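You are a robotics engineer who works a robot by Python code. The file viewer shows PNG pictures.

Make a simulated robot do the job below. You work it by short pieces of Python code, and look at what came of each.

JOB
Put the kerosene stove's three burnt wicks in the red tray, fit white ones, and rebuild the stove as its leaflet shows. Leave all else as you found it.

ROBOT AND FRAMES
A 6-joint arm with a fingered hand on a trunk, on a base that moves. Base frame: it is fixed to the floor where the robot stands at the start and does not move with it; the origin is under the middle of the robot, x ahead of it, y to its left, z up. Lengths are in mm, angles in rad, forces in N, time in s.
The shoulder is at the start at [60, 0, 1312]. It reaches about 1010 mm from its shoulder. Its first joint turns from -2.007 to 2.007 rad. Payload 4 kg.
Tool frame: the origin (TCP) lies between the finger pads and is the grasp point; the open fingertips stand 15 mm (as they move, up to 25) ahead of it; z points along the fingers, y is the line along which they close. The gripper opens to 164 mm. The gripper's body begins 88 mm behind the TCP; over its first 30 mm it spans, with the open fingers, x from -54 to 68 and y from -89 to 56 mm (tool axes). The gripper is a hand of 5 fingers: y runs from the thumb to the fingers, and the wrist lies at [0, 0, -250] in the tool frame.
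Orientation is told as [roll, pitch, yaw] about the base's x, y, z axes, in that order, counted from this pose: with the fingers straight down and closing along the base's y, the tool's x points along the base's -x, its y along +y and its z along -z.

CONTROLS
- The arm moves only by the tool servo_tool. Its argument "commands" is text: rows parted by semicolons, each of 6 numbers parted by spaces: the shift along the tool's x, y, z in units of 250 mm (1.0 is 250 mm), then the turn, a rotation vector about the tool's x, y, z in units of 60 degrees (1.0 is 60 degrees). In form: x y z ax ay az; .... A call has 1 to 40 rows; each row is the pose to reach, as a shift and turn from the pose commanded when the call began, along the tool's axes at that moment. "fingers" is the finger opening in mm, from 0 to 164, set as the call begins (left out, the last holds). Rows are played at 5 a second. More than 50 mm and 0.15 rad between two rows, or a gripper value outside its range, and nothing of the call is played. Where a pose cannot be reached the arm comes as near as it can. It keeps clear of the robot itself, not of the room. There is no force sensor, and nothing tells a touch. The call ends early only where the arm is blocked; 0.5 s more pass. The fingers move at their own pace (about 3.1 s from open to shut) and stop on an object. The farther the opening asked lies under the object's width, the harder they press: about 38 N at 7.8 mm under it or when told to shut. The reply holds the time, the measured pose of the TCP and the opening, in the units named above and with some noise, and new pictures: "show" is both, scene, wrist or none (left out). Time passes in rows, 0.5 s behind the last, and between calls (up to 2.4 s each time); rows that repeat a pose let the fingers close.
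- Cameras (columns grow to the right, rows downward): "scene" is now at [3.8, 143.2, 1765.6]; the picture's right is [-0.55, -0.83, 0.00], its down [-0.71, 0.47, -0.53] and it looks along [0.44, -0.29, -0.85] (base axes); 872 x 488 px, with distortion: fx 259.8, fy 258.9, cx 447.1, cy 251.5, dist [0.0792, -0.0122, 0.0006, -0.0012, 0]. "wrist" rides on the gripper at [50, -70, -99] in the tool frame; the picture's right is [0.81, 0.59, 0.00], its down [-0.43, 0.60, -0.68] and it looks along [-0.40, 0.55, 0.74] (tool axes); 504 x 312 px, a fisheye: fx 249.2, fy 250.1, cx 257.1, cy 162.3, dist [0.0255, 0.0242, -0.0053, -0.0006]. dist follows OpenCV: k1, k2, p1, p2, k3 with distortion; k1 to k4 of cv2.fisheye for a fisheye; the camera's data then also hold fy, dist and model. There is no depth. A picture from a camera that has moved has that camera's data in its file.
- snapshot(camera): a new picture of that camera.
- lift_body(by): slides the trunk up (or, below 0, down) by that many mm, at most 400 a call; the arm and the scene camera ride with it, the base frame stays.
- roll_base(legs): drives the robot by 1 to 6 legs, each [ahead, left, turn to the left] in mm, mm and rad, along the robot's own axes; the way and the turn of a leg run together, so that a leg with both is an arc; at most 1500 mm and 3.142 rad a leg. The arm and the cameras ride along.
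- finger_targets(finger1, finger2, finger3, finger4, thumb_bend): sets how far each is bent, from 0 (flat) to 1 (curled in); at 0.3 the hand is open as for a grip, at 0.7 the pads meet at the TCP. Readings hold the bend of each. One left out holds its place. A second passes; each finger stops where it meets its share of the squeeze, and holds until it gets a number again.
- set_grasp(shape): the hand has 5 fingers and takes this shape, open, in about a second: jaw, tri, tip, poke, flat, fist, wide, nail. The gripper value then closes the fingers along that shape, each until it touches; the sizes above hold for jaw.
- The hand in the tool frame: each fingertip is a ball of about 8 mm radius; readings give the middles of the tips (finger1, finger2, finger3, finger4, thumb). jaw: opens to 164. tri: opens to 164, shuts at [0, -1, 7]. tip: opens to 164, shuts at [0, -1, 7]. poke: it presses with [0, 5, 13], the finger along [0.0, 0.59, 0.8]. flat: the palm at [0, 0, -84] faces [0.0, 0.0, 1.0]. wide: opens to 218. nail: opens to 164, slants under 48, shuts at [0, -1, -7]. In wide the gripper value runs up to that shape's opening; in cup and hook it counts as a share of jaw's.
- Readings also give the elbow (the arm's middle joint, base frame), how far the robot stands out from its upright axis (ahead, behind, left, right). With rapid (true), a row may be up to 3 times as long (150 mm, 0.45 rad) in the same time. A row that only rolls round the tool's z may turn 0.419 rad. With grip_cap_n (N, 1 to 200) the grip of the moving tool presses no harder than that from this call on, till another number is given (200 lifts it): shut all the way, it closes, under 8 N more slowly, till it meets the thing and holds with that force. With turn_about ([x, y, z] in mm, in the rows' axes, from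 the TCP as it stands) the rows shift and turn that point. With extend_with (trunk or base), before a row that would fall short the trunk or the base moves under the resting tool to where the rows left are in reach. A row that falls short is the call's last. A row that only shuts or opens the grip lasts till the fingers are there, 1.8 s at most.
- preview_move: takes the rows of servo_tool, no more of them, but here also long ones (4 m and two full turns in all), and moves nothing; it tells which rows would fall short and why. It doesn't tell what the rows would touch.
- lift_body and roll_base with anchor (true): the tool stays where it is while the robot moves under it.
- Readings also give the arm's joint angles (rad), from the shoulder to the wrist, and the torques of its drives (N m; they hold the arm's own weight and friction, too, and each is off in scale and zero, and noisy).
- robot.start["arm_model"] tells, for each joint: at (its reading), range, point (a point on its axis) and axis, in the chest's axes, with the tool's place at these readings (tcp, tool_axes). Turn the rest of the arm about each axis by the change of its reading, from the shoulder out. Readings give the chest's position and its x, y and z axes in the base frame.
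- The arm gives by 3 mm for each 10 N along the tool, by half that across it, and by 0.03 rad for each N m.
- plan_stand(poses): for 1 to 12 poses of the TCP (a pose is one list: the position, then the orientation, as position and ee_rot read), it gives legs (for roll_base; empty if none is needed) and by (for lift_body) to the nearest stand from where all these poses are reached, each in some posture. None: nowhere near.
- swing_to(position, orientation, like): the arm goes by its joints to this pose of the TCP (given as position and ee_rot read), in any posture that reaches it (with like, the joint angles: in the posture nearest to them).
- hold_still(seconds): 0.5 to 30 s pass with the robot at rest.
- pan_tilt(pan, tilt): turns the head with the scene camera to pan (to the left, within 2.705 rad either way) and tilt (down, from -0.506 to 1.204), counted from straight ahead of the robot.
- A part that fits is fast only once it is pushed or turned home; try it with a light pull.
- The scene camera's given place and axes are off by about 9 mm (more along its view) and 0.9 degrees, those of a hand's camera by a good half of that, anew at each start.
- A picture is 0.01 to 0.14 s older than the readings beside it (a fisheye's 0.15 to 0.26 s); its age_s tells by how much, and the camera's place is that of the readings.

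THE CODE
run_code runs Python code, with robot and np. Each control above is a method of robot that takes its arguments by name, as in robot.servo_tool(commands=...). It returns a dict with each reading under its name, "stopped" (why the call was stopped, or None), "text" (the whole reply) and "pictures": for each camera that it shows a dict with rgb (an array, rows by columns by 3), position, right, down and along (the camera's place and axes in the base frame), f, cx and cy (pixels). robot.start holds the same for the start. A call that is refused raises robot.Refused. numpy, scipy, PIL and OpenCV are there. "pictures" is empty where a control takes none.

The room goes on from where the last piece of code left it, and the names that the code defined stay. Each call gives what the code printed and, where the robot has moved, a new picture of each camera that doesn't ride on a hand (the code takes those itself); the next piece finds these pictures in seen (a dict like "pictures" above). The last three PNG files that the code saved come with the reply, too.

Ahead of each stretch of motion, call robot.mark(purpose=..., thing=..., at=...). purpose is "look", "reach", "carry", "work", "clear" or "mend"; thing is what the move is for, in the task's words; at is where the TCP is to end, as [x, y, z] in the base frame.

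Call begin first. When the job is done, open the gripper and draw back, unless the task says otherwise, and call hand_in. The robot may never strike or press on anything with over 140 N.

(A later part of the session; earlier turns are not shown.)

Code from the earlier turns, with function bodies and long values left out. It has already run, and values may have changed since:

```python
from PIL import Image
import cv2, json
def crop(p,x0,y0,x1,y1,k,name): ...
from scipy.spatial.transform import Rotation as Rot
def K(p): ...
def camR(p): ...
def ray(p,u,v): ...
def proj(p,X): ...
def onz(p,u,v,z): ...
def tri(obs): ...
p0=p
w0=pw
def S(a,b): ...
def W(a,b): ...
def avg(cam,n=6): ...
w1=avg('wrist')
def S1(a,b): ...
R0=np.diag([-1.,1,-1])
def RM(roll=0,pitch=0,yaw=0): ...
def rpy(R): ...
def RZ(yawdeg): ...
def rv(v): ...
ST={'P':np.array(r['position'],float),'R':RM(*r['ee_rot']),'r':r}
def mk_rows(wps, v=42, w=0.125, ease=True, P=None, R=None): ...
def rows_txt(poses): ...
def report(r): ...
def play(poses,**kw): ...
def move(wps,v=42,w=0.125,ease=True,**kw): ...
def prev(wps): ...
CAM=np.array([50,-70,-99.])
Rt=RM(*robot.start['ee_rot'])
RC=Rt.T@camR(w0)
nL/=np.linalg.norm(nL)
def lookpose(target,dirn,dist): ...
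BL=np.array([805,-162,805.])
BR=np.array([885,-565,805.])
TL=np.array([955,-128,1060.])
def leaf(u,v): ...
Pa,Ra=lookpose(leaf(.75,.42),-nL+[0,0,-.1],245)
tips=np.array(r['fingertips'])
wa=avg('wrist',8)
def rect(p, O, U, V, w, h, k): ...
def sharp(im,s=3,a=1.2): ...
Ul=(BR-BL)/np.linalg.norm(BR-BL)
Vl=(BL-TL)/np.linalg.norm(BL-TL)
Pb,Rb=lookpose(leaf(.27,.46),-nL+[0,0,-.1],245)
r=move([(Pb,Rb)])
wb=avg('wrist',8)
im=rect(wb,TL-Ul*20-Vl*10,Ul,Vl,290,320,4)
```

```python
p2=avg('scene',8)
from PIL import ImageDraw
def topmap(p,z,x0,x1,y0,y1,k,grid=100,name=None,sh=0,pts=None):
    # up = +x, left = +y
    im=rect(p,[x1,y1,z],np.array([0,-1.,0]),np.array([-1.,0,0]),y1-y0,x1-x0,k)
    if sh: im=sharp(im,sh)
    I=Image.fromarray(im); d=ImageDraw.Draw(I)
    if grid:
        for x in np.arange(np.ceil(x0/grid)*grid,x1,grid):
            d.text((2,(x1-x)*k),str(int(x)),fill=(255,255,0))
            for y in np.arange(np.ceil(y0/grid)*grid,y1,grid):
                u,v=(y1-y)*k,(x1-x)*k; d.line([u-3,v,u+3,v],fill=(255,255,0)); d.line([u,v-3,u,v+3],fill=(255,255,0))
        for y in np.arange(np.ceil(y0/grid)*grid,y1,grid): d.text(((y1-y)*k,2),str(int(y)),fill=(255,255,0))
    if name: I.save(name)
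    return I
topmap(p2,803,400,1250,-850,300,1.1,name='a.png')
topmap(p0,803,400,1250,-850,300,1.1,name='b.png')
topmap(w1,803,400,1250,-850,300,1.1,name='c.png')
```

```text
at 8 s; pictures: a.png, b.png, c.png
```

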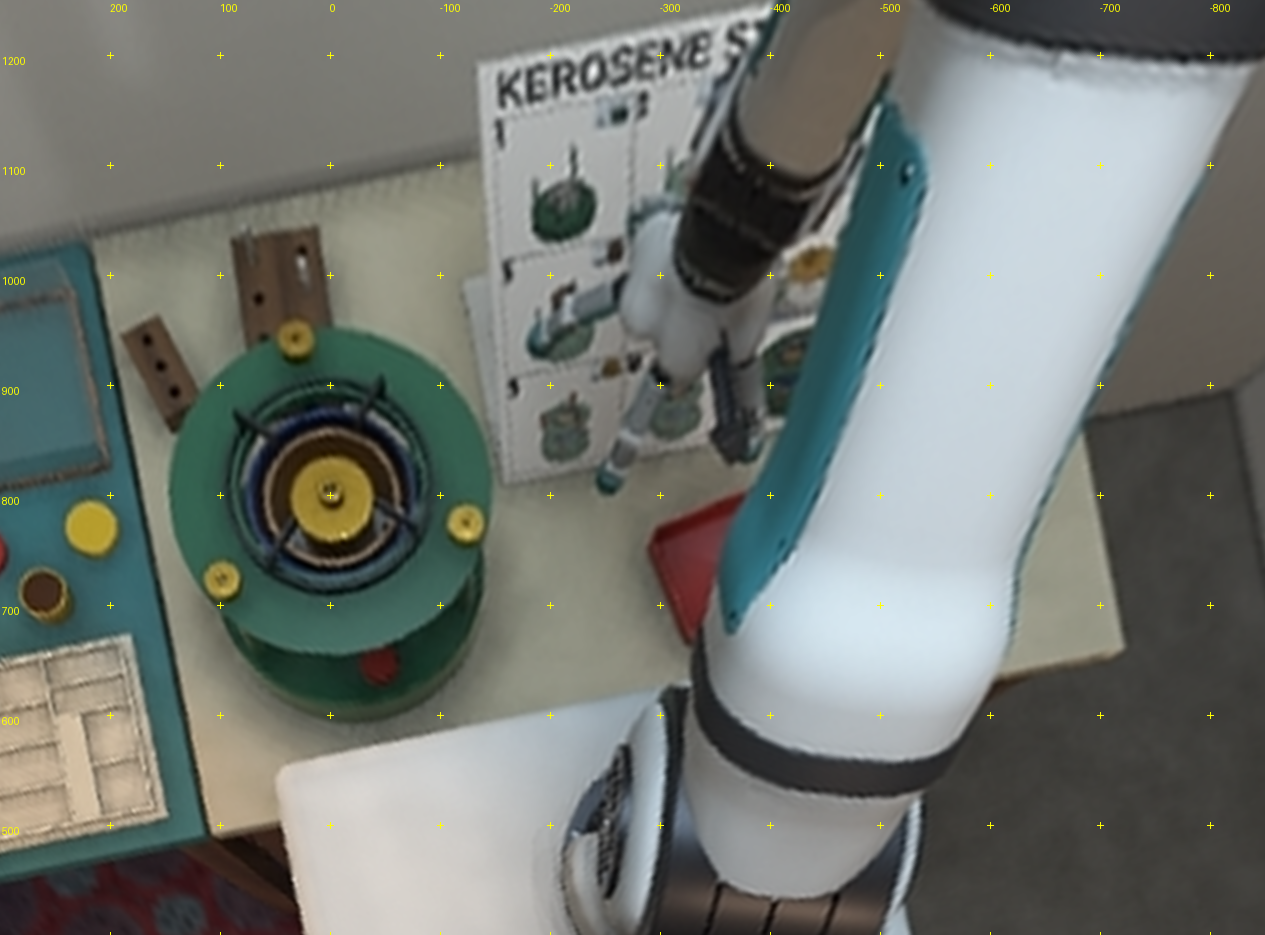

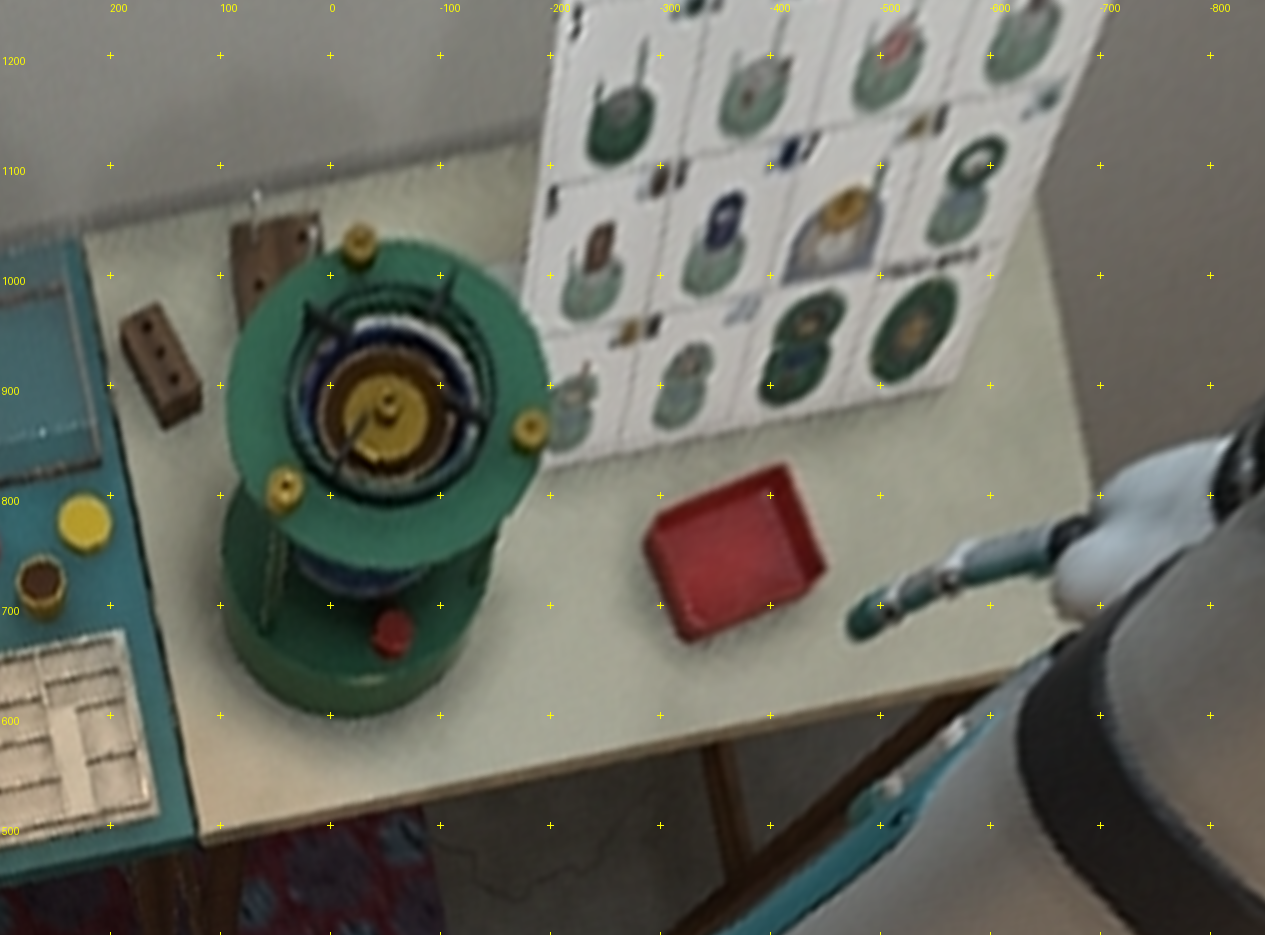

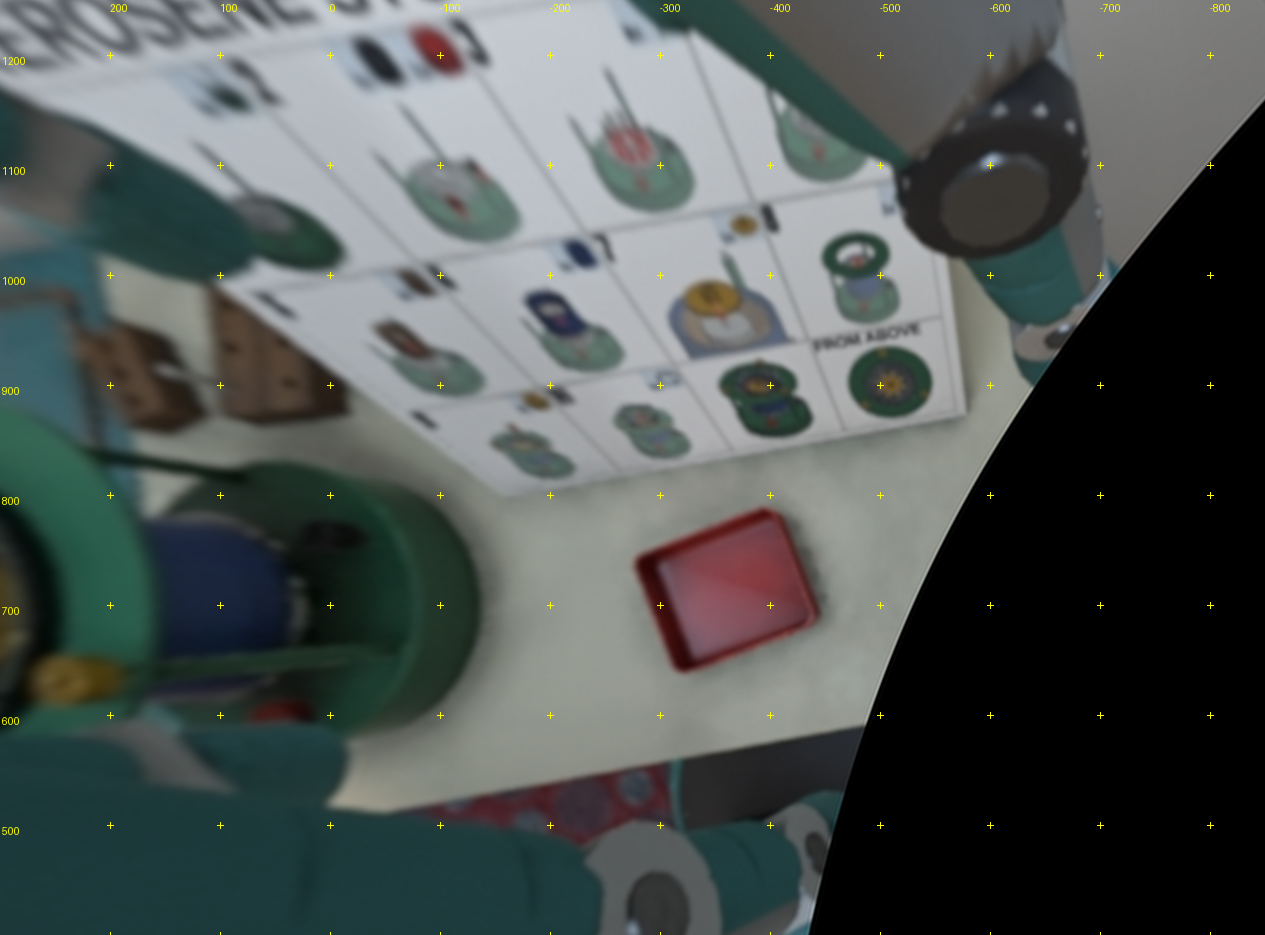

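```python
robot.mark(purpose="reach",thing="trivet",at=[700,-30,1120])
r=move([([760,-250,1085],None),([700,-30,1120],RZ(-40))])
wc=avg('wrist',8)
crop(wc,0,0,504,312,2.5,'w.png')
topmap(wc,1000,560,860,-170,130,4,grid=50,name='a.png',sh=4)
topmap(wc,830,820,1120,-80,220,4,grid=50,name='b.png',sh=4)
```

```text
t 10.4 pos [ 698.9  -28.8 1119.3] rpy [  0.   -0.3 -40.2] err [-1.1  1.2 -0.7] [-0.2 -0.3 -0.2] open 164.0 stop None
   q [-0.41, 0.131, 0.0, 2.318, -0.007, 0.691, -0.271] tau [0.47, -13.03, 0.57, -7.68, 0.18, -0.11, 0.12]
at 10 s; pictures: scene, w.png, a.png, b.png
```

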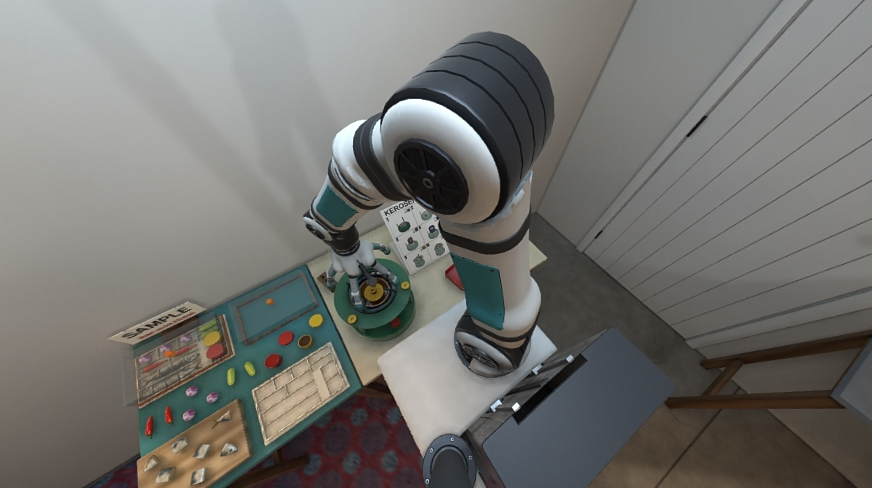

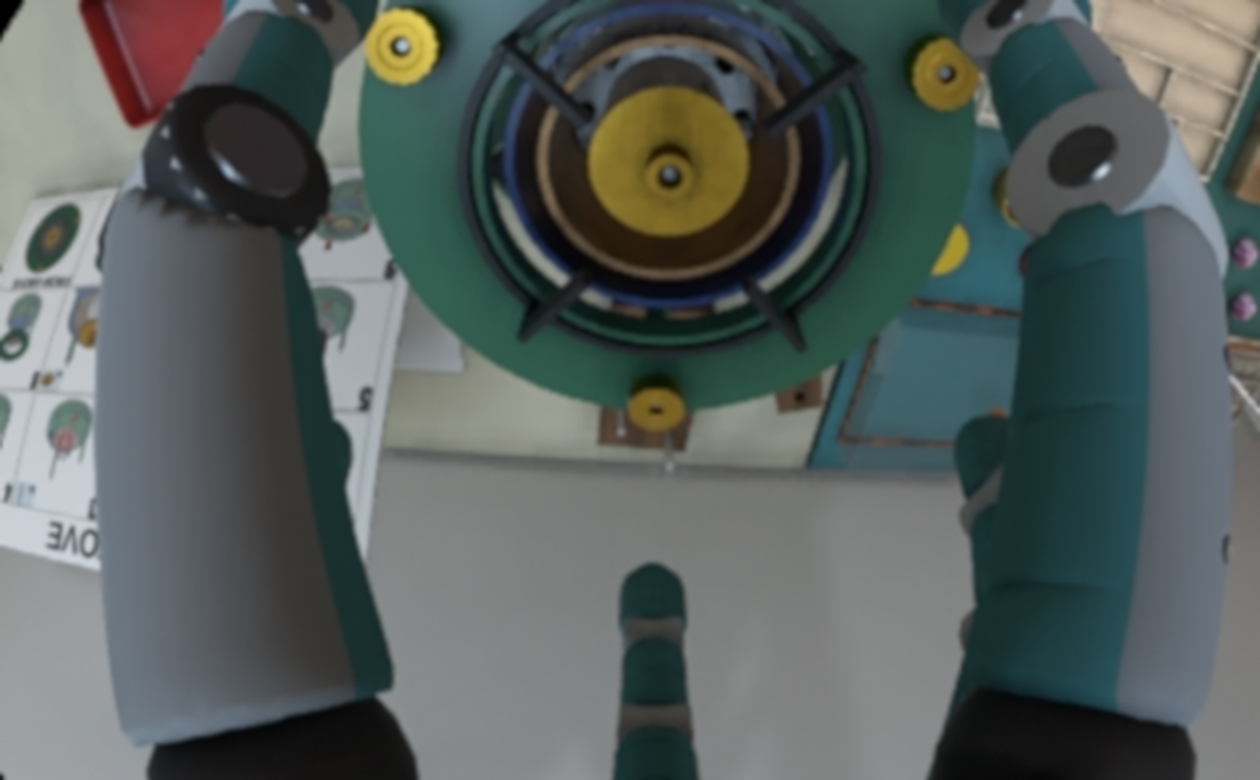

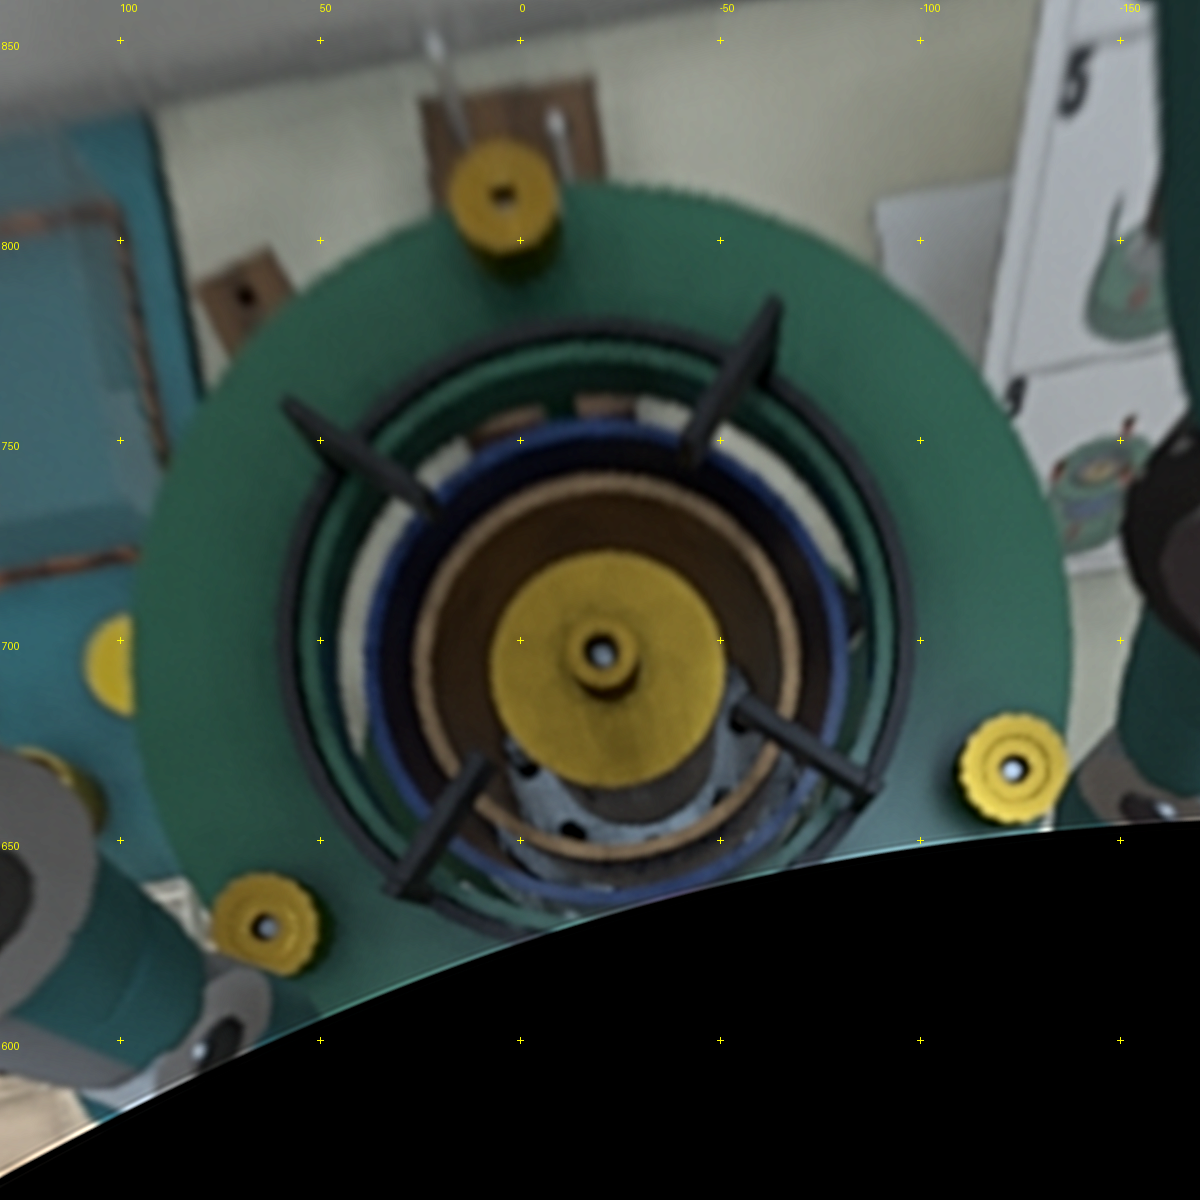

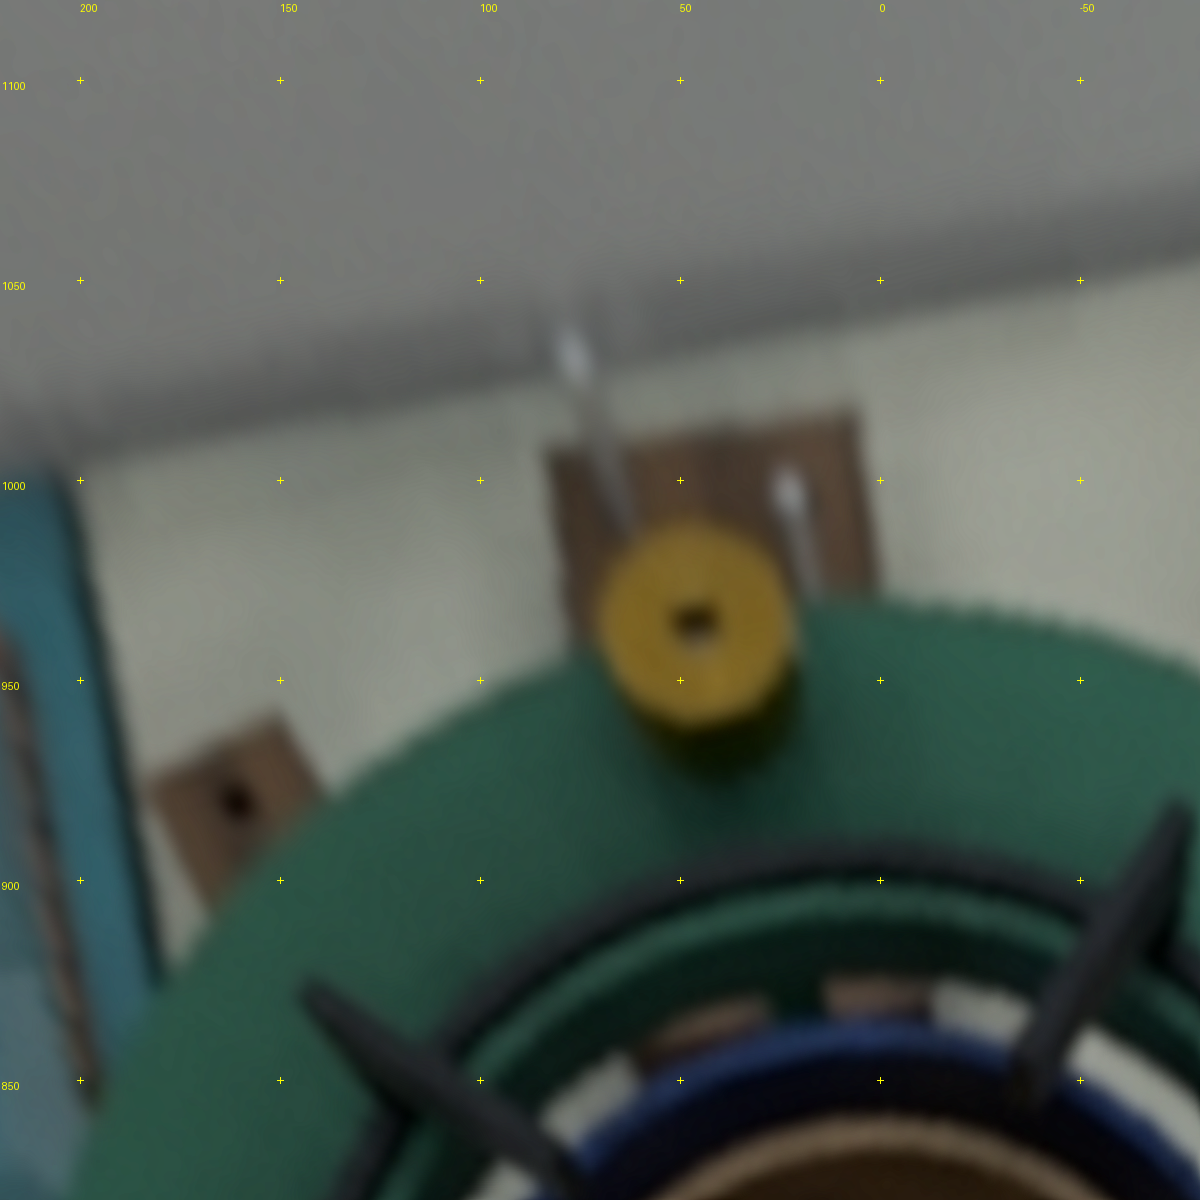

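```python
robot.mark(purpose="reach",thing="trivet",at=[701,-20,1085])
r=robot.set_grasp(shape='tri'); print(r['fingertips'],r['bend'],r['opening'])
r=move([([701,-20,1085],RZ(42))])
print(r['fingertips'],r['bend'])
wd=avg('wrist',8)
crop(wd,0,0,504,312,2.5,'w.png')
topmap(wd,1000,560,860,-170,130,4,grid=50,name='a.png',sh=4)
```

```text
[[109.9, -36.3, -8.7], [52.9, 73.1, 7.4], [-52.8, 72.8, 6.7], [-109.4, -36.0, -9.4], [-0.5, -90.4, 7.1]] [0.09, 0.3, 0.3, 0.09, 0.27] 164.0
t 14.3 pos [ 699.3  -18.  1086. ] rpy [-0.1 -0.1 41.9] err [-1.7  2.   1. ] [-0.  -0.1 -0.1] open 163.8 stop None
   q [-0.429, 0.227, 0.0, 2.307, -0.002, 0.604, -1.691] tau [0.24, -14.39, -0.19, -6.97, 0.14, -0.01, 0.21]
[[112.3, -36.3, -11.5], [52.9, 73.1, 7.4], [-52.8, 72.8, 6.7], [-112.4, -36.2, -11.0], [-0.5, -90.4, 7.1]] [0.0, 0.3, 0.3, 0.0, 0.3]
at 14 s; pictures: scene, w.png, a.png
```

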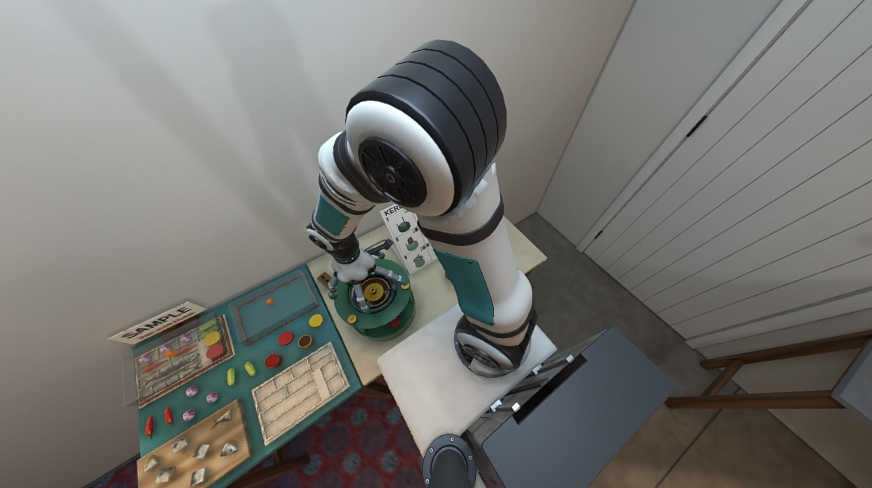

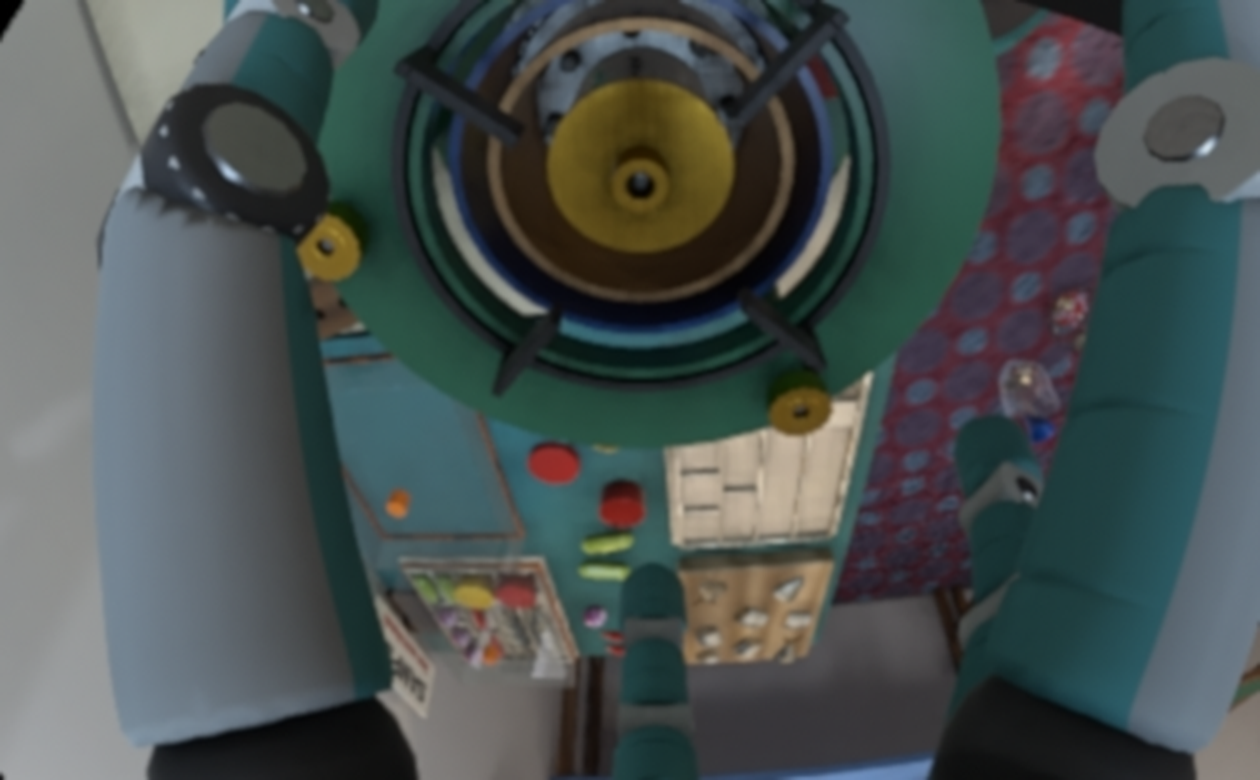

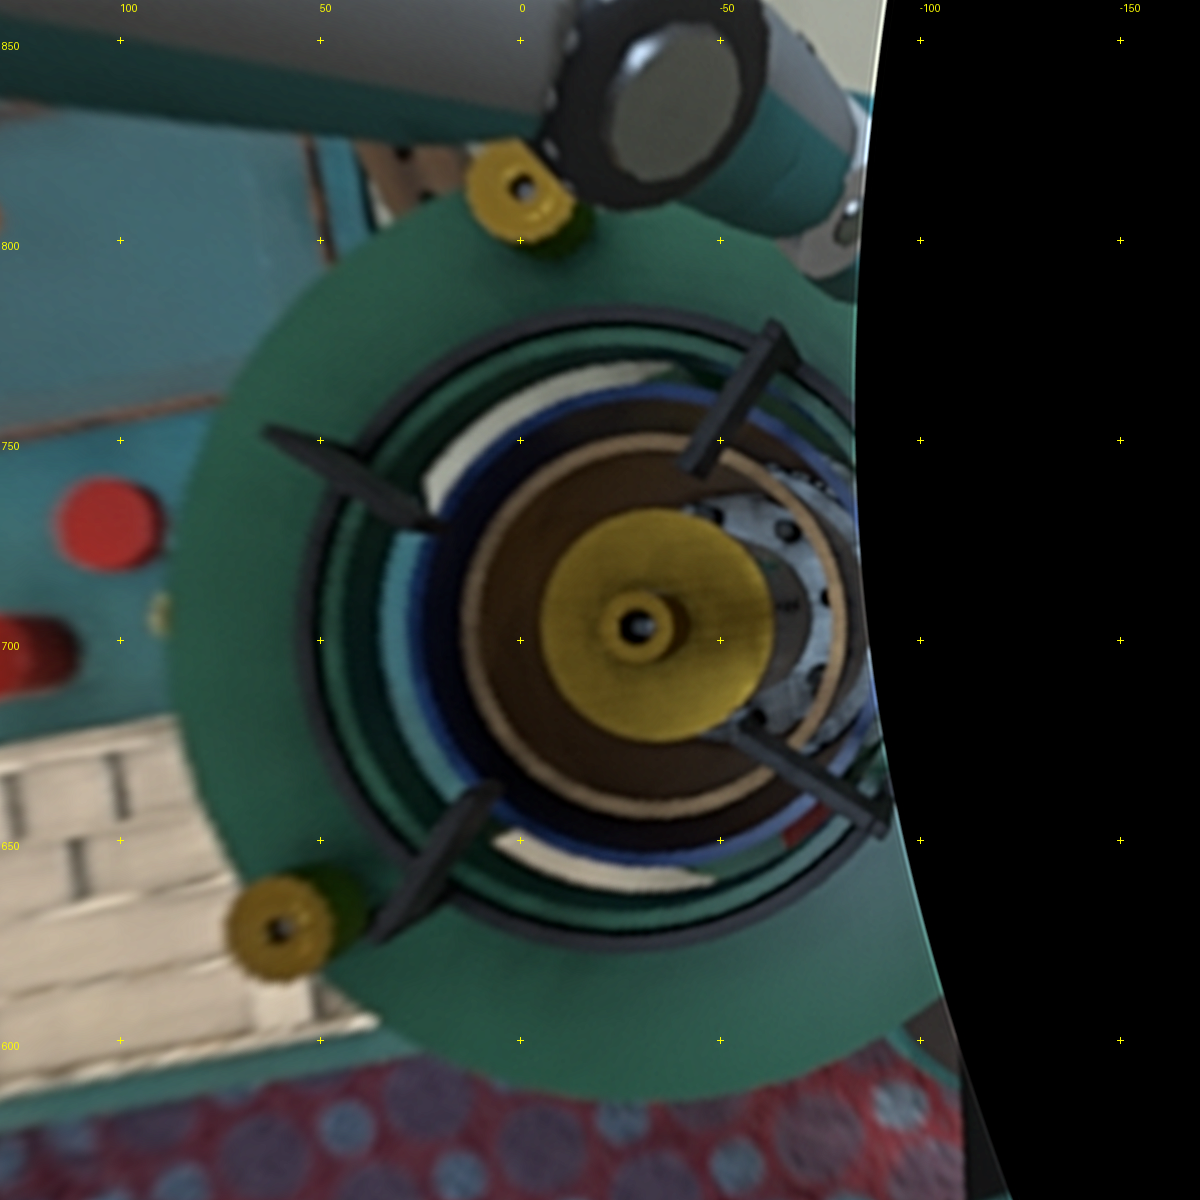

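```python
from scipy.optimize import least_squares
from scipy.ndimage import map_coordinates, gaussian_filter1d
CAL=np.zeros(6)
def orth(M):
    U,_,Vt=np.linalg.svd(M); return U@Vt
def cal(p,c=None):
    c=CAL if c is None else c
    q=dict(p); R=orth(camR(p)); R2=R@rv(c[3:]); q['position']=np.array(p['position'])+R@c[:3]
    q['right'],q['down'],q['along']=R2.T; return q
def rays(p,uv):
    pt=np.array(uv,float).reshape(-1,1,2)
    if p['model']=='fisheye': x=cv2.fisheye.undistortPoints(pt,K(p),np.array(p['dist'],float)).reshape(-1,2)
    else: x=cv2.undistortPointsIter(pt,K(p),np.array(p['dist'],float),None,None,(3,100,1e-9)).reshape(-1,2)
    d=np.c_[x,np.ones(len(x))]@camR(p).T; return d/np.linalg.norm(d,axis=1)[:,None]
def onzs(p,uv,z):
    d=rays(p,uv);o=np.array(p['position']); return o+d*((z-o[2])/d[:,2])[:,None]
def samp(p,X):
    uv=proj(p,X); f=p['rgb'].astype(float)
    ok=(uv[:,0]>1)&(uv[:,0]<f.shape[1]-2)&(uv[:,1]>1)&(uv[:,1]<f.shape[0]-2)
    return np.stack([map_coordinates(f[...,c],[uv[:,1],uv[:,0]],order=3,mode='nearest') for c in range(3)],1),ok
def edge_circle(p,c,z,r,win=2.5,wcol=None,ridge=False,angs=None,thr=2.,tol=.6,minv=None):
    # edge (or ridge) points of a level circle; wcol: colour weights, positive response = falls outward
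    angs=np.arange(0,360,4) if angs is None else np.array(angs)
    a=np.radians(angs); rr=np.arange(-win,win+.01,.1)+r
    X=np.stack([c[0]+np.outer(np.cos(a),rr),c[1]+np.outer(np.sin(a),rr),np.full((len(a),len(rr)),z)],-1)
    col,ok=samp(p,X.reshape(-1,3)); col=col.reshape(len(a),len(rr),3); ok=ok.reshape(len(a),-1).all(1)
    if ridge: g=gaussian_filter1d(col@np.array(wcol,float),5,axis=1,mode='nearest'); g=g-np.maximum(g[:,:1],g[:,-1:])
    else:
        G=gaussian_filter1d(col,4,axis=1,order=1,mode='nearest')*10
        g=np.linalg.norm(G,axis=2) if wcol is None else -(G@np.array(wcol,float))
    j=g.argmax(1); good=ok&(g.max(1)>thr)&(j>2)&(j<len(rr)-3)
    Pn=X[np.arange(len(a)),j][good]
    f=lambda x:np.hypot(Pn[:,0]-x[0],Pn[:,1]-x[1])-x[2]
    x=least_squares(f,[c[0],c[1],r],loss='cauchy',f_scale=tol/2).x
    inl=np.abs(f(x))<tol
    return x,proj(p,Pn[inl]),(int(inl.sum()),round(float(f(x)[inl].std()),2))
def TM(u,v): return np.array([860-v/4,130-u/4])
Y=[.5,.5,-1]
C={} # name -> list of (pic, uv)
specs={'disc':[(wc,TM(608,668),29.3,Y),(wd,TM(657,625),29.1,Y)],
 'brown':[(wc,TM(606.5,666),46.4,'r'),(wd,TM(655,625.5),46.4,'r')],
 'blue':[(wc,TM(605,662),58.7,'b'),(wd,TM(648,625),58.7,'b')],
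 'collar':[(wc,TM(598,636),72,'g'),(wd,TM(620,628),73,'g')],
 'hoop':[(wc,TM(596,635),79.3,[.5,-1,.5]),(wd,TM(618,628),80.5,[.5,-1,.5])],
 'plate':[(wc,TM(602,650),117.5,None),(wd,TM(636,630),117.5,None)],
 'nutF':[(wc,TM(503,196),13.7,[1,0,-.5]),(wd,TM(521,189),13.5,[1,0,-.5])],
 'nutN':[(wc,TM(265,924),13.2,[1,0,-.5]),(wd,TM(281,928),13.4,[1,0,-.5])],
 'nutR':[(wc,TM(1014,768),13.5,[1,0,-.5])]}
for n,l in specs.items():
    C[n]=[]
    for p_,c_,r_,w_ in l:
        rid=isinstance(w_,str)
        if rid: w_={'r':[1,.5,0],'b':[-.5,-.3,1],'g':[-.3,1,0]}[w_]
        x,uv,q=edge_circle(p_,c_,1000,r_,wcol=w_,ridge=rid,win=3 if rid else 2.5)
        print(n,x,q); C[n].append((p_,uv))
```

```text
disc [692.72 -21.91  29.25] (90, 0.16)
disc [703.79 -34.23  29.06] (90, 0.15)
brown [693.35 -21.63  46.02] (83, 0.14)
brown [703.71 -33.52  45.96] (81, 0.11)
blue [694.53 -21.21  58.78] (79, 0.15)
blue [703.69 -32.4   58.77] (55, 0.16)
collar [700.45 -19.18  71.82] (68, 0.11)
collar [703.02 -25.67  72.81] (68, 0.1)
hoop [701.14 -18.92  80.14] (60, 0.3)
hoop [703.04 -24.93  81.42] (60, 0.28)
plate [696.25 -20.33 117.9 ] (48, 0.22)
plate [703.18 -29.79 118.75] (37, 0.26)
nutF [810.97   4.12  13.62] (83, 0.24)
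nutF [813.12  -0.26  13.56] (61, 0.19)
nutN [628.52  63.81  13.19] (62, 0.26)
nutN [627.9   59.98  13.09] (47, 0.22)
nutR [ 668.02 -123.55   13.45] (81, 0.23)
at 14 s; pictures: none, as the robot has not moved
```

```python
# finger mask from the wrist picture (jaw open)
mask=np.zeros((312,504),np.uint8)
cv2.fillPoly(mask,[np.array([[160,3],[368,3],[392,50],[398,150],[374,165],[374,275],[365,308],[288,308],[284,220],[240,220],[238,308],[172,308],[148,160],[140,60]])],1)
def lrect(p,k=2):
    O=TL-Ul*30-Vl*20
    xs,ys=np.meshgrid(np.arange(int(480*k))/k,np.arange(int(340*k))/k)
    X=O+xs.reshape(-1,1)*Ul+ys.reshape(-1,1)*Vl
    uv=proj(p,X).astype(np.float32).reshape(xs.shape+(2,))
    return cv2.remap(cv2.cvtColor(p['rgb'],cv2.COLOR_RGB2GRAY),uv[...,0],uv[...,1],cv2.INTER_CUBIC),cv2.remap(mask,uv[...,0],uv[...,1],cv2.INTER_NEAREST),uv
def match(pA,pB,blur=1.5):
    a,ma,ua=lrect(pA);b,mb,ub=lrect(pB)
    a=cv2.GaussianBlur(a,(0,0),blur)
    h=22
    m=cv2.erode(ma&mb,np.ones((2*h+9,2*h+9),np.uint8))
    pts=cv2.goodFeaturesToTrack(a,60,.05,25,mask=m,blockSize=15)
    out=[]
    for x,y in pts.reshape(-1,2).astype(int):
        s_=30
        if x-h-s_<0 or y-h-s_<0 or x+h+s_>=a.shape[1] or y+h+s_>=a.shape[0]: continue
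        res=cv2.matchTemplate(b[y-h-s_:y+h+s_+1,x-h-s_:x+h+s_+1],a[y-h:y+h+1,x-h:x+h+1],cv2.TM_CCOEFF_NORMED)
        _,mx,_,(i,j)=cv2.minMaxLoc(res)
        if mx<.92 or i in(0,2*s_) or j in(0,2*s_): continue
        dx=.5*(res[j,i-1]-res[j,i+1])/(res[j,i-1]-2*mx+res[j,i+1]); dy=.5*(res[j-1,i]-res[j+1,i])/(res[j-1,i]-2*mx+res[j+1,i])
        xb,yb=x+i-s_+dx,y+j-s_+dy
        out.append([(pA,*ua[y,x]),(pB,*[map_coordinates(ub[...,c],[[yb],[xb]],order=1)[0] for c in range(2)])])
    return out
PT=match(wa,w1,2.5)+match(wb,w1,2.5)
print(len(PT))
try:
    PT+=match(wa,wb,.3)
except Exception as e: print(e)
print(len(PT))
crop(wd,225,205,295,275,12,'a.png'); crop(wd,365,150,435,220,12,'b.png')
Rt_=orth(camR(wd))@RC.T; Pt_=wd['position']-Rt_@CAM
for t in [[-52.8,72.8,6.7],[52.9,73.1,7.4]]:
    uv=proj(wd,Pt_+Rt_@np.array(t))[0]; print(uv, 8/np.linalg.norm(np.array(t)-CAM)*250)
```

```text
76
86
[257.75 233.17] 9.743681553076964
[383.97 178.92] 11.214212407190205
at 14 s; pictures: a.png, b.png
```

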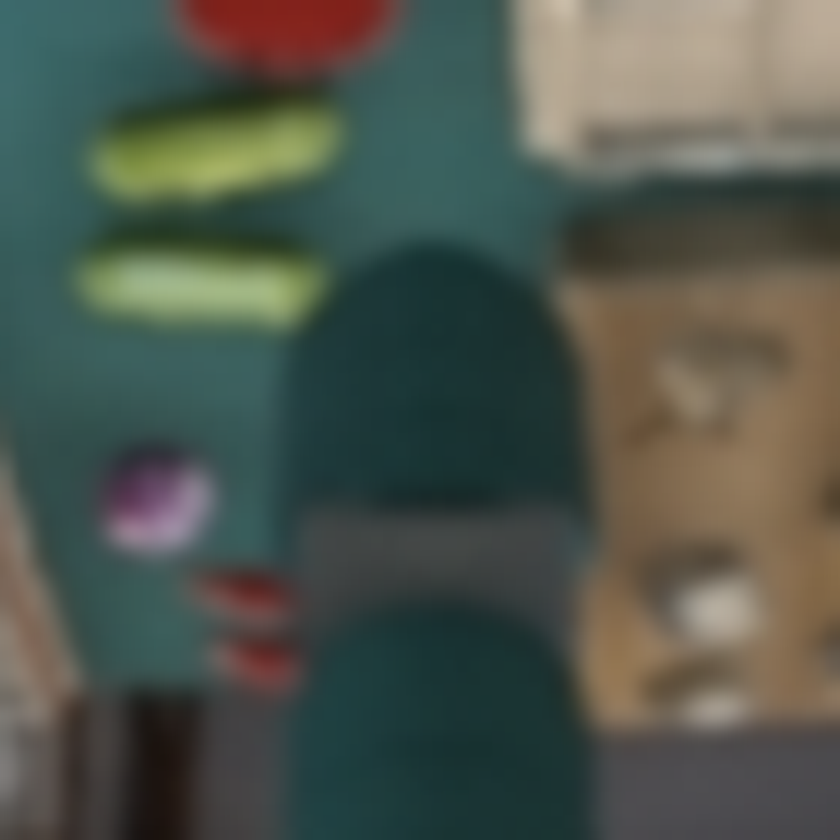

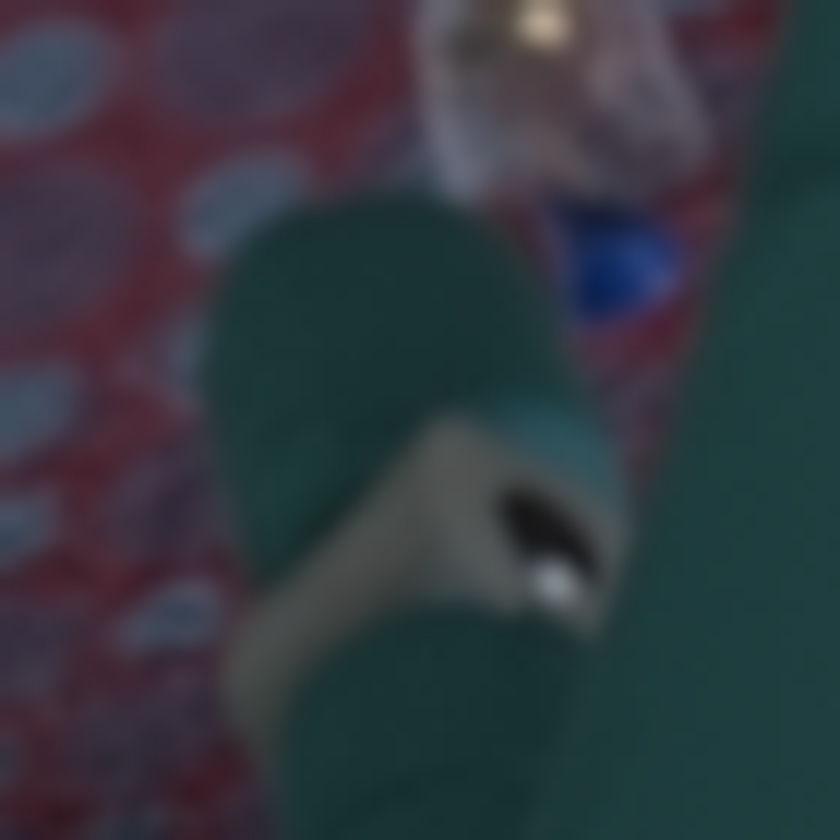

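```python
def fit_circ(obs,c=None,z0=None,zfix=None,rfix=None):
    qs=[(cal(p,c),uv) for p,uv in obs]
    D=[(q['position'],rays(q,uv)) for q,uv in qs]
    def f(x):
        out=[]
        for o,d in D:
            t=(x[2]-o[2])/d[:,2]; X=o+d*t[:,None]
            out.append((np.hypot(X[:,0]-x[0],X[:,1]-x[1])-x[3])*250/t*np.abs(d[:,2])**.5)
        return np.concatenate(out)
    z=z0 if z0 is not None else (zfix or 1000)
    X=onzs(qs[0][0],qs[0][1],z); A=np.c_[2*X[:,:2],np.ones(len(X))]; s_=np.linalg.lstsq(A,(X[:,:2]**2).sum(1),rcond=None)[0]
    x0=[s_[0],s_[1],z,np.sqrt(s_[2]+s_[0]**2+s_[1]**2)]
    g=lambda x:np.r_[f(x),[] if zfix is None else [(x[2]-zfix)*100],[] if rfix is None else [(x[3]-rfix)*100]]
    s_=least_squares(g,x0,method='lm'); return s_.x,f(s_.x)
FT=[([-52.8,72.8,6.7],(260.9,235.3)),([52.9,73.1,7.4],(395,178.5))]
def ba_res(c,CC,PT,wft=.4):
    out=[c[:3]/4,c[3:]/.006]
    for obs in CC:
        x,e=fit_circ(obs,c); out.append(e*np.sqrt(12/len(e))/.3)
    cache={}
    for ob in PT:
        o=[]
        for p_,u,v in ob:
            if id(p_) not in cache: cache[id(p_)]=cal(p_,c)
            o.append((cache[id(p_)],u,v))
        A=np.zeros((3,3));b=np.zeros(3)
        for q,u,v in o:
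            d=ray(q,u,v);M=np.eye(3)-np.outer(d,d);A+=M;b+=M@q['position']
        X=np.linalg.solve(A,b)
        out.append(np.concatenate([proj(q,X)[0]-[u,v] for q,u,v in o])/.6)
    q=cal(wd,c)
    for t,uv in FT: out.append((proj(q,Pt_+Rt_@np.array(t))[0]-uv)*wft)
    return np.concatenate(out)
CC=[C[n] for n in ['disc','brown','blue','collar','plate','nutF','nutN']]
for wft in [0,.4]:
    s_=least_squares(ba_res,np.zeros(6),args=(CC,PT,wft),x_scale=[1,1,1,.004,.004,.004],diff_step=None,loss='soft_l1')
    print(wft,s_.x[:3],np.degrees(s_.x[3:]),s_.cost,(ba_res(np.zeros(6),CC,PT,wft)**2).sum()/2,'sd',np.sqrt(np.diag(np.linalg.inv(s_.jac.T@s_.jac)))*[1,1,1,57,57,57])
    q=cal(wd,s_.x); print([proj(q,Pt_+Rt_@np.array(t))[0]-uv for t,uv in FT])
    for n in C:
        if len(C[n])>1: x,e=fit_circ(C[n],s_.x); print('  ',n,x,e.std().round(2))
CAL=s_.x
```

```text
0 [-1.69  6.57  7.76] [ 0.26 -0.34  0.15] 33.58806481649238 1150.3455785761394 sd [0.4  1.77 1.46 0.06 0.1  0.07]
[array([ 0.7 , -6.33]), array([-1.52, -8.31])]
   disc [705.25 -21.45 989.86  30.37] 0.18
   brown [705.25 -21.41 991.65  47.51] 0.19
   blue [705.32 -21.4  994.74  59.81] 0.23
   collar [ 705.16  -21.44 1010.58   67.86] 0.18
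   hoop [ 705.26  -21.42 1012.07   75.21] 0.34
   plate [ 704.76  -21.3  1000.75  116.77] 0.34
   nutF [ 805.59   -0.84 1014.98   12.44] 0.27
   nutN [ 637.48   54.93 1015.25   12.18] 0.24
0.4 [-1.34  2.74 11.05] [ 0.14 -0.43  0.11] 35.202063373316264 1161.2322411522487 sd [0.32 0.79 0.81 0.04 0.08 0.07]
[array([ 0.61, -0.92]), array([ 0.9 , -2.52])]
   disc [705.27 -21.52 984.65  30.43] 0.18
   brown [705.28 -21.48 986.47  47.6 ] 0.19
   blue [705.35 -21.46 989.57  59.91] 0.23
   collar [ 705.17  -21.5  1005.43   67.98] 0.19
   hoop [ 705.29  -21.48 1006.96   75.33] 0.34
   plate [704.86 -21.4  995.99 116.72] 0.37
   nutF [ 805.87   -0.86 1009.82   12.48] 0.25
   nutN [ 637.37   54.92 1010.15   12.18] 0.23
at 14 s; pictures: none, as the robot has not moved
```

```python
AX=np.array([705.25,-21.47])
def triW(*obs): return tri([(cal(p),*W(a,b)) for p,a,b in obs])
print(triW((wa,397,101),(w1,448,51)))
print(triW((wb,895,96),(w1,746,402)))
print('tray corner',triW((wc,137,125),(w1,762,289)))
print('prongs',triW((wc,523,338),(wd,403,68)),triW((wc,803,348),(wd,497,392)),triW((wc,857,68),(wd,825,368)),triW((wc,505,45),(wd,838,15)))
print('hub',triW((wc,669,175),(wd,640,185)))
topmap(cal(w1),800,450,1050,-750,50,1.5,grid=50,name='a.png')
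topmap(cal(wc),800,600,1200,-450,350,1.5,grid=50,name='b.png')
```

```text
(array([ 878.83, -573.68,  801.67]), [array([0.1, 0.2]), array([ 0.1, -0.1])])
(array([ 805.76, -159.28,  802.78]), [array([0.1, 1.3]), array([ 0.4, -0.5])])
tray corner (array([ 749.8 , -334.43,  894.7 ]), [array([-0.9, -5.3]), array([-3.6,  2.8])])
prongs (array([ 766.62,  -62.01, 1027.27]), [array([-0.1, -0.2]), array([-0.2,  0.3])]) (array([ 746.34,   41.07, 1026.72]), [array([0.1, 0.1]), array([ 0.1, -0.1])]) (array([ 643.89,   16.74, 1031.6 ]), [array([-0.2, -0.3]), array([-0.3,  0.3])]) (array([ 664.2 ,  -82.73, 1023.42]), [array([-1. , -0.7]), array([-0.9,  1.1])])
hub (array([705.11, -21.49, 996.19]), [array([0.2, 0.2]), array([ 0.2, -0.3])])
at 14 s; pictures: a.png, b.png
```

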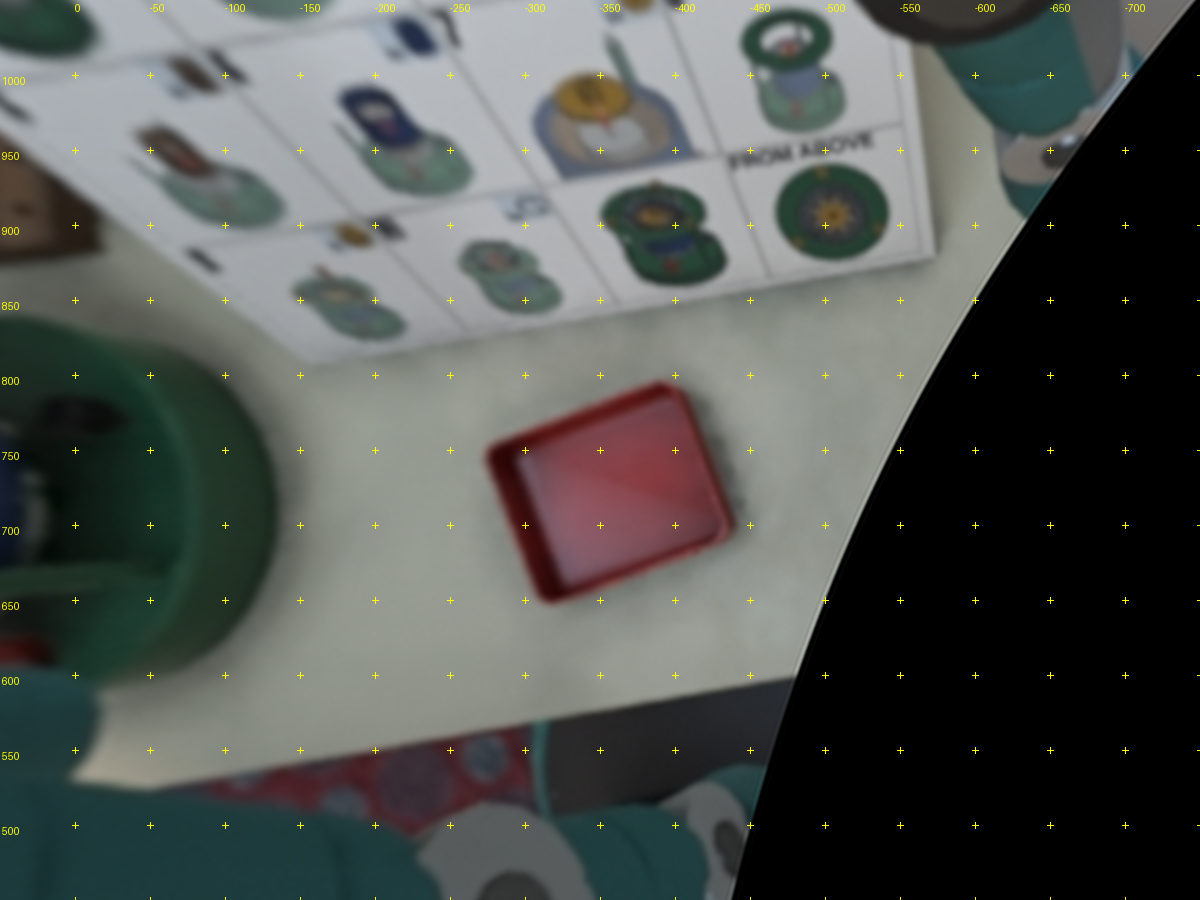

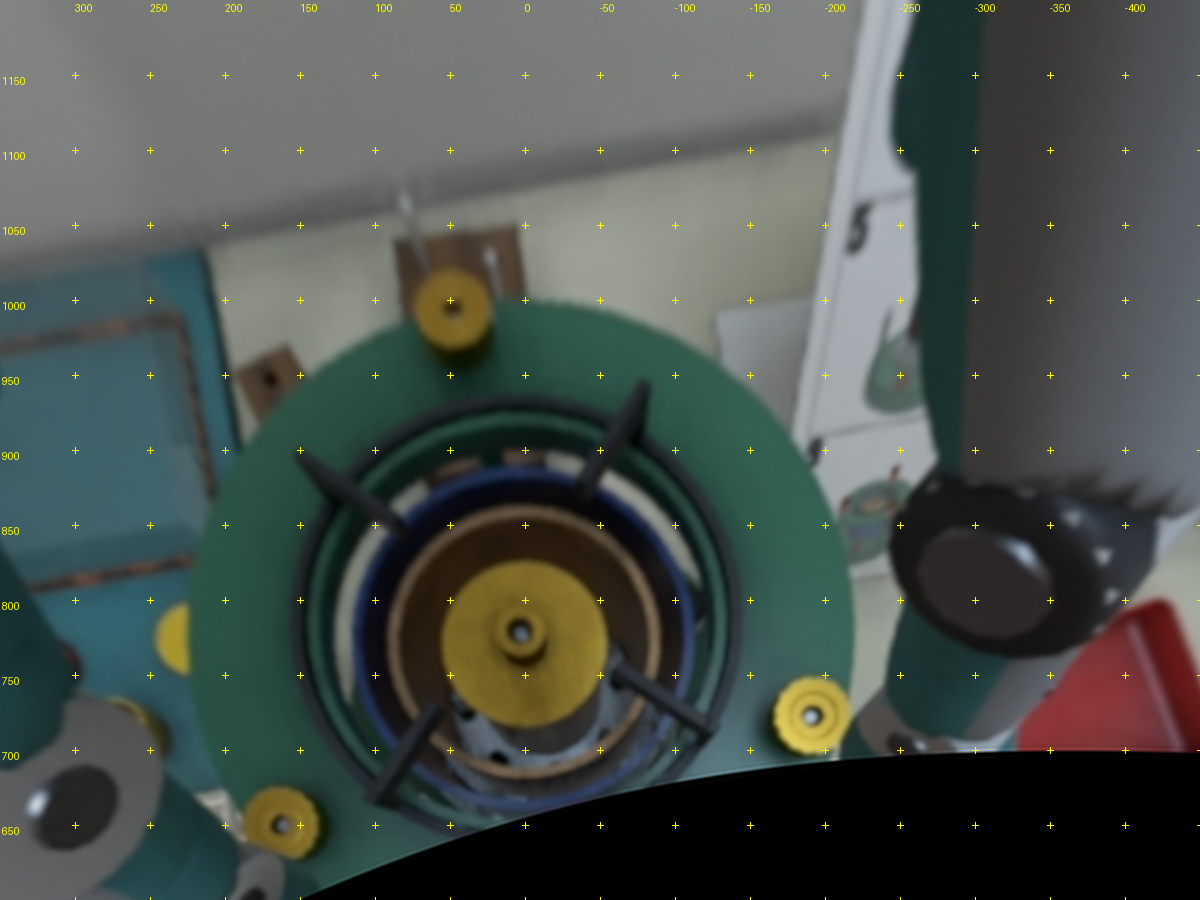

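```python
ZT=800.
def prevp(wps):
    P,R=ST['P'],ST['R']
    poses=[(np.array(q[0],float),q[1]) for q in wps]
    print(robot.preview_move(commands=rows_txt(poses))['text'])
R42=RZ(42)
prevp([([*AX,1015],R42),([*AX,1055],R42),([700,-200,1055],R42),([695,-255,1020],R42),([660,-255,930],R42),([630,-228,860],R42),([627,-226,818],R42)])
# resync the commanded pose estimate with several readings
def meas(n=6):
    ps=[robot.snapshot(camera='wrist')['pictures']['wrist'] for i in range(n)]
    R=orth(np.mean([camR(p) for p in ps],0))@orth(RC).T
    return np.mean([p['position'] for p in ps],0)-R@CAM,R
Pm,Rm=meas(); print(Pm,np.degrees(rpy(Rm)),ST['P'])
print(np.array([robot.snapshot(camera='wrist')['pictures']['wrist']['position'] for i in range(4)]))
print(robot.snapshot(camera='wrist').keys())
```

```text
every row is in reach
fingertips at the last pose, as now bent (base frame): [[568.0, -328.0, 830.0], [539.0, -207.0, 812.0], [618.0, -136.0, 811.0], [734.0, -178.0, 829.0], [687.0, -293.0, 812.0]]
[ 700.6   -20.02 1085.58] [-0.27 -0.12 41.92] [ 701.  -20. 1085.]
[[ 709.7 -105.3 1184.8]
 [ 709.7 -105.3 1184.8]
 [ 709.7 -105.3 1184.8]
 [ 709.7 -105.3 1184.8]]
dict_keys(['stopped', 'text', 'taken', 'pictures'])
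at 14 s; pictures: scene
```

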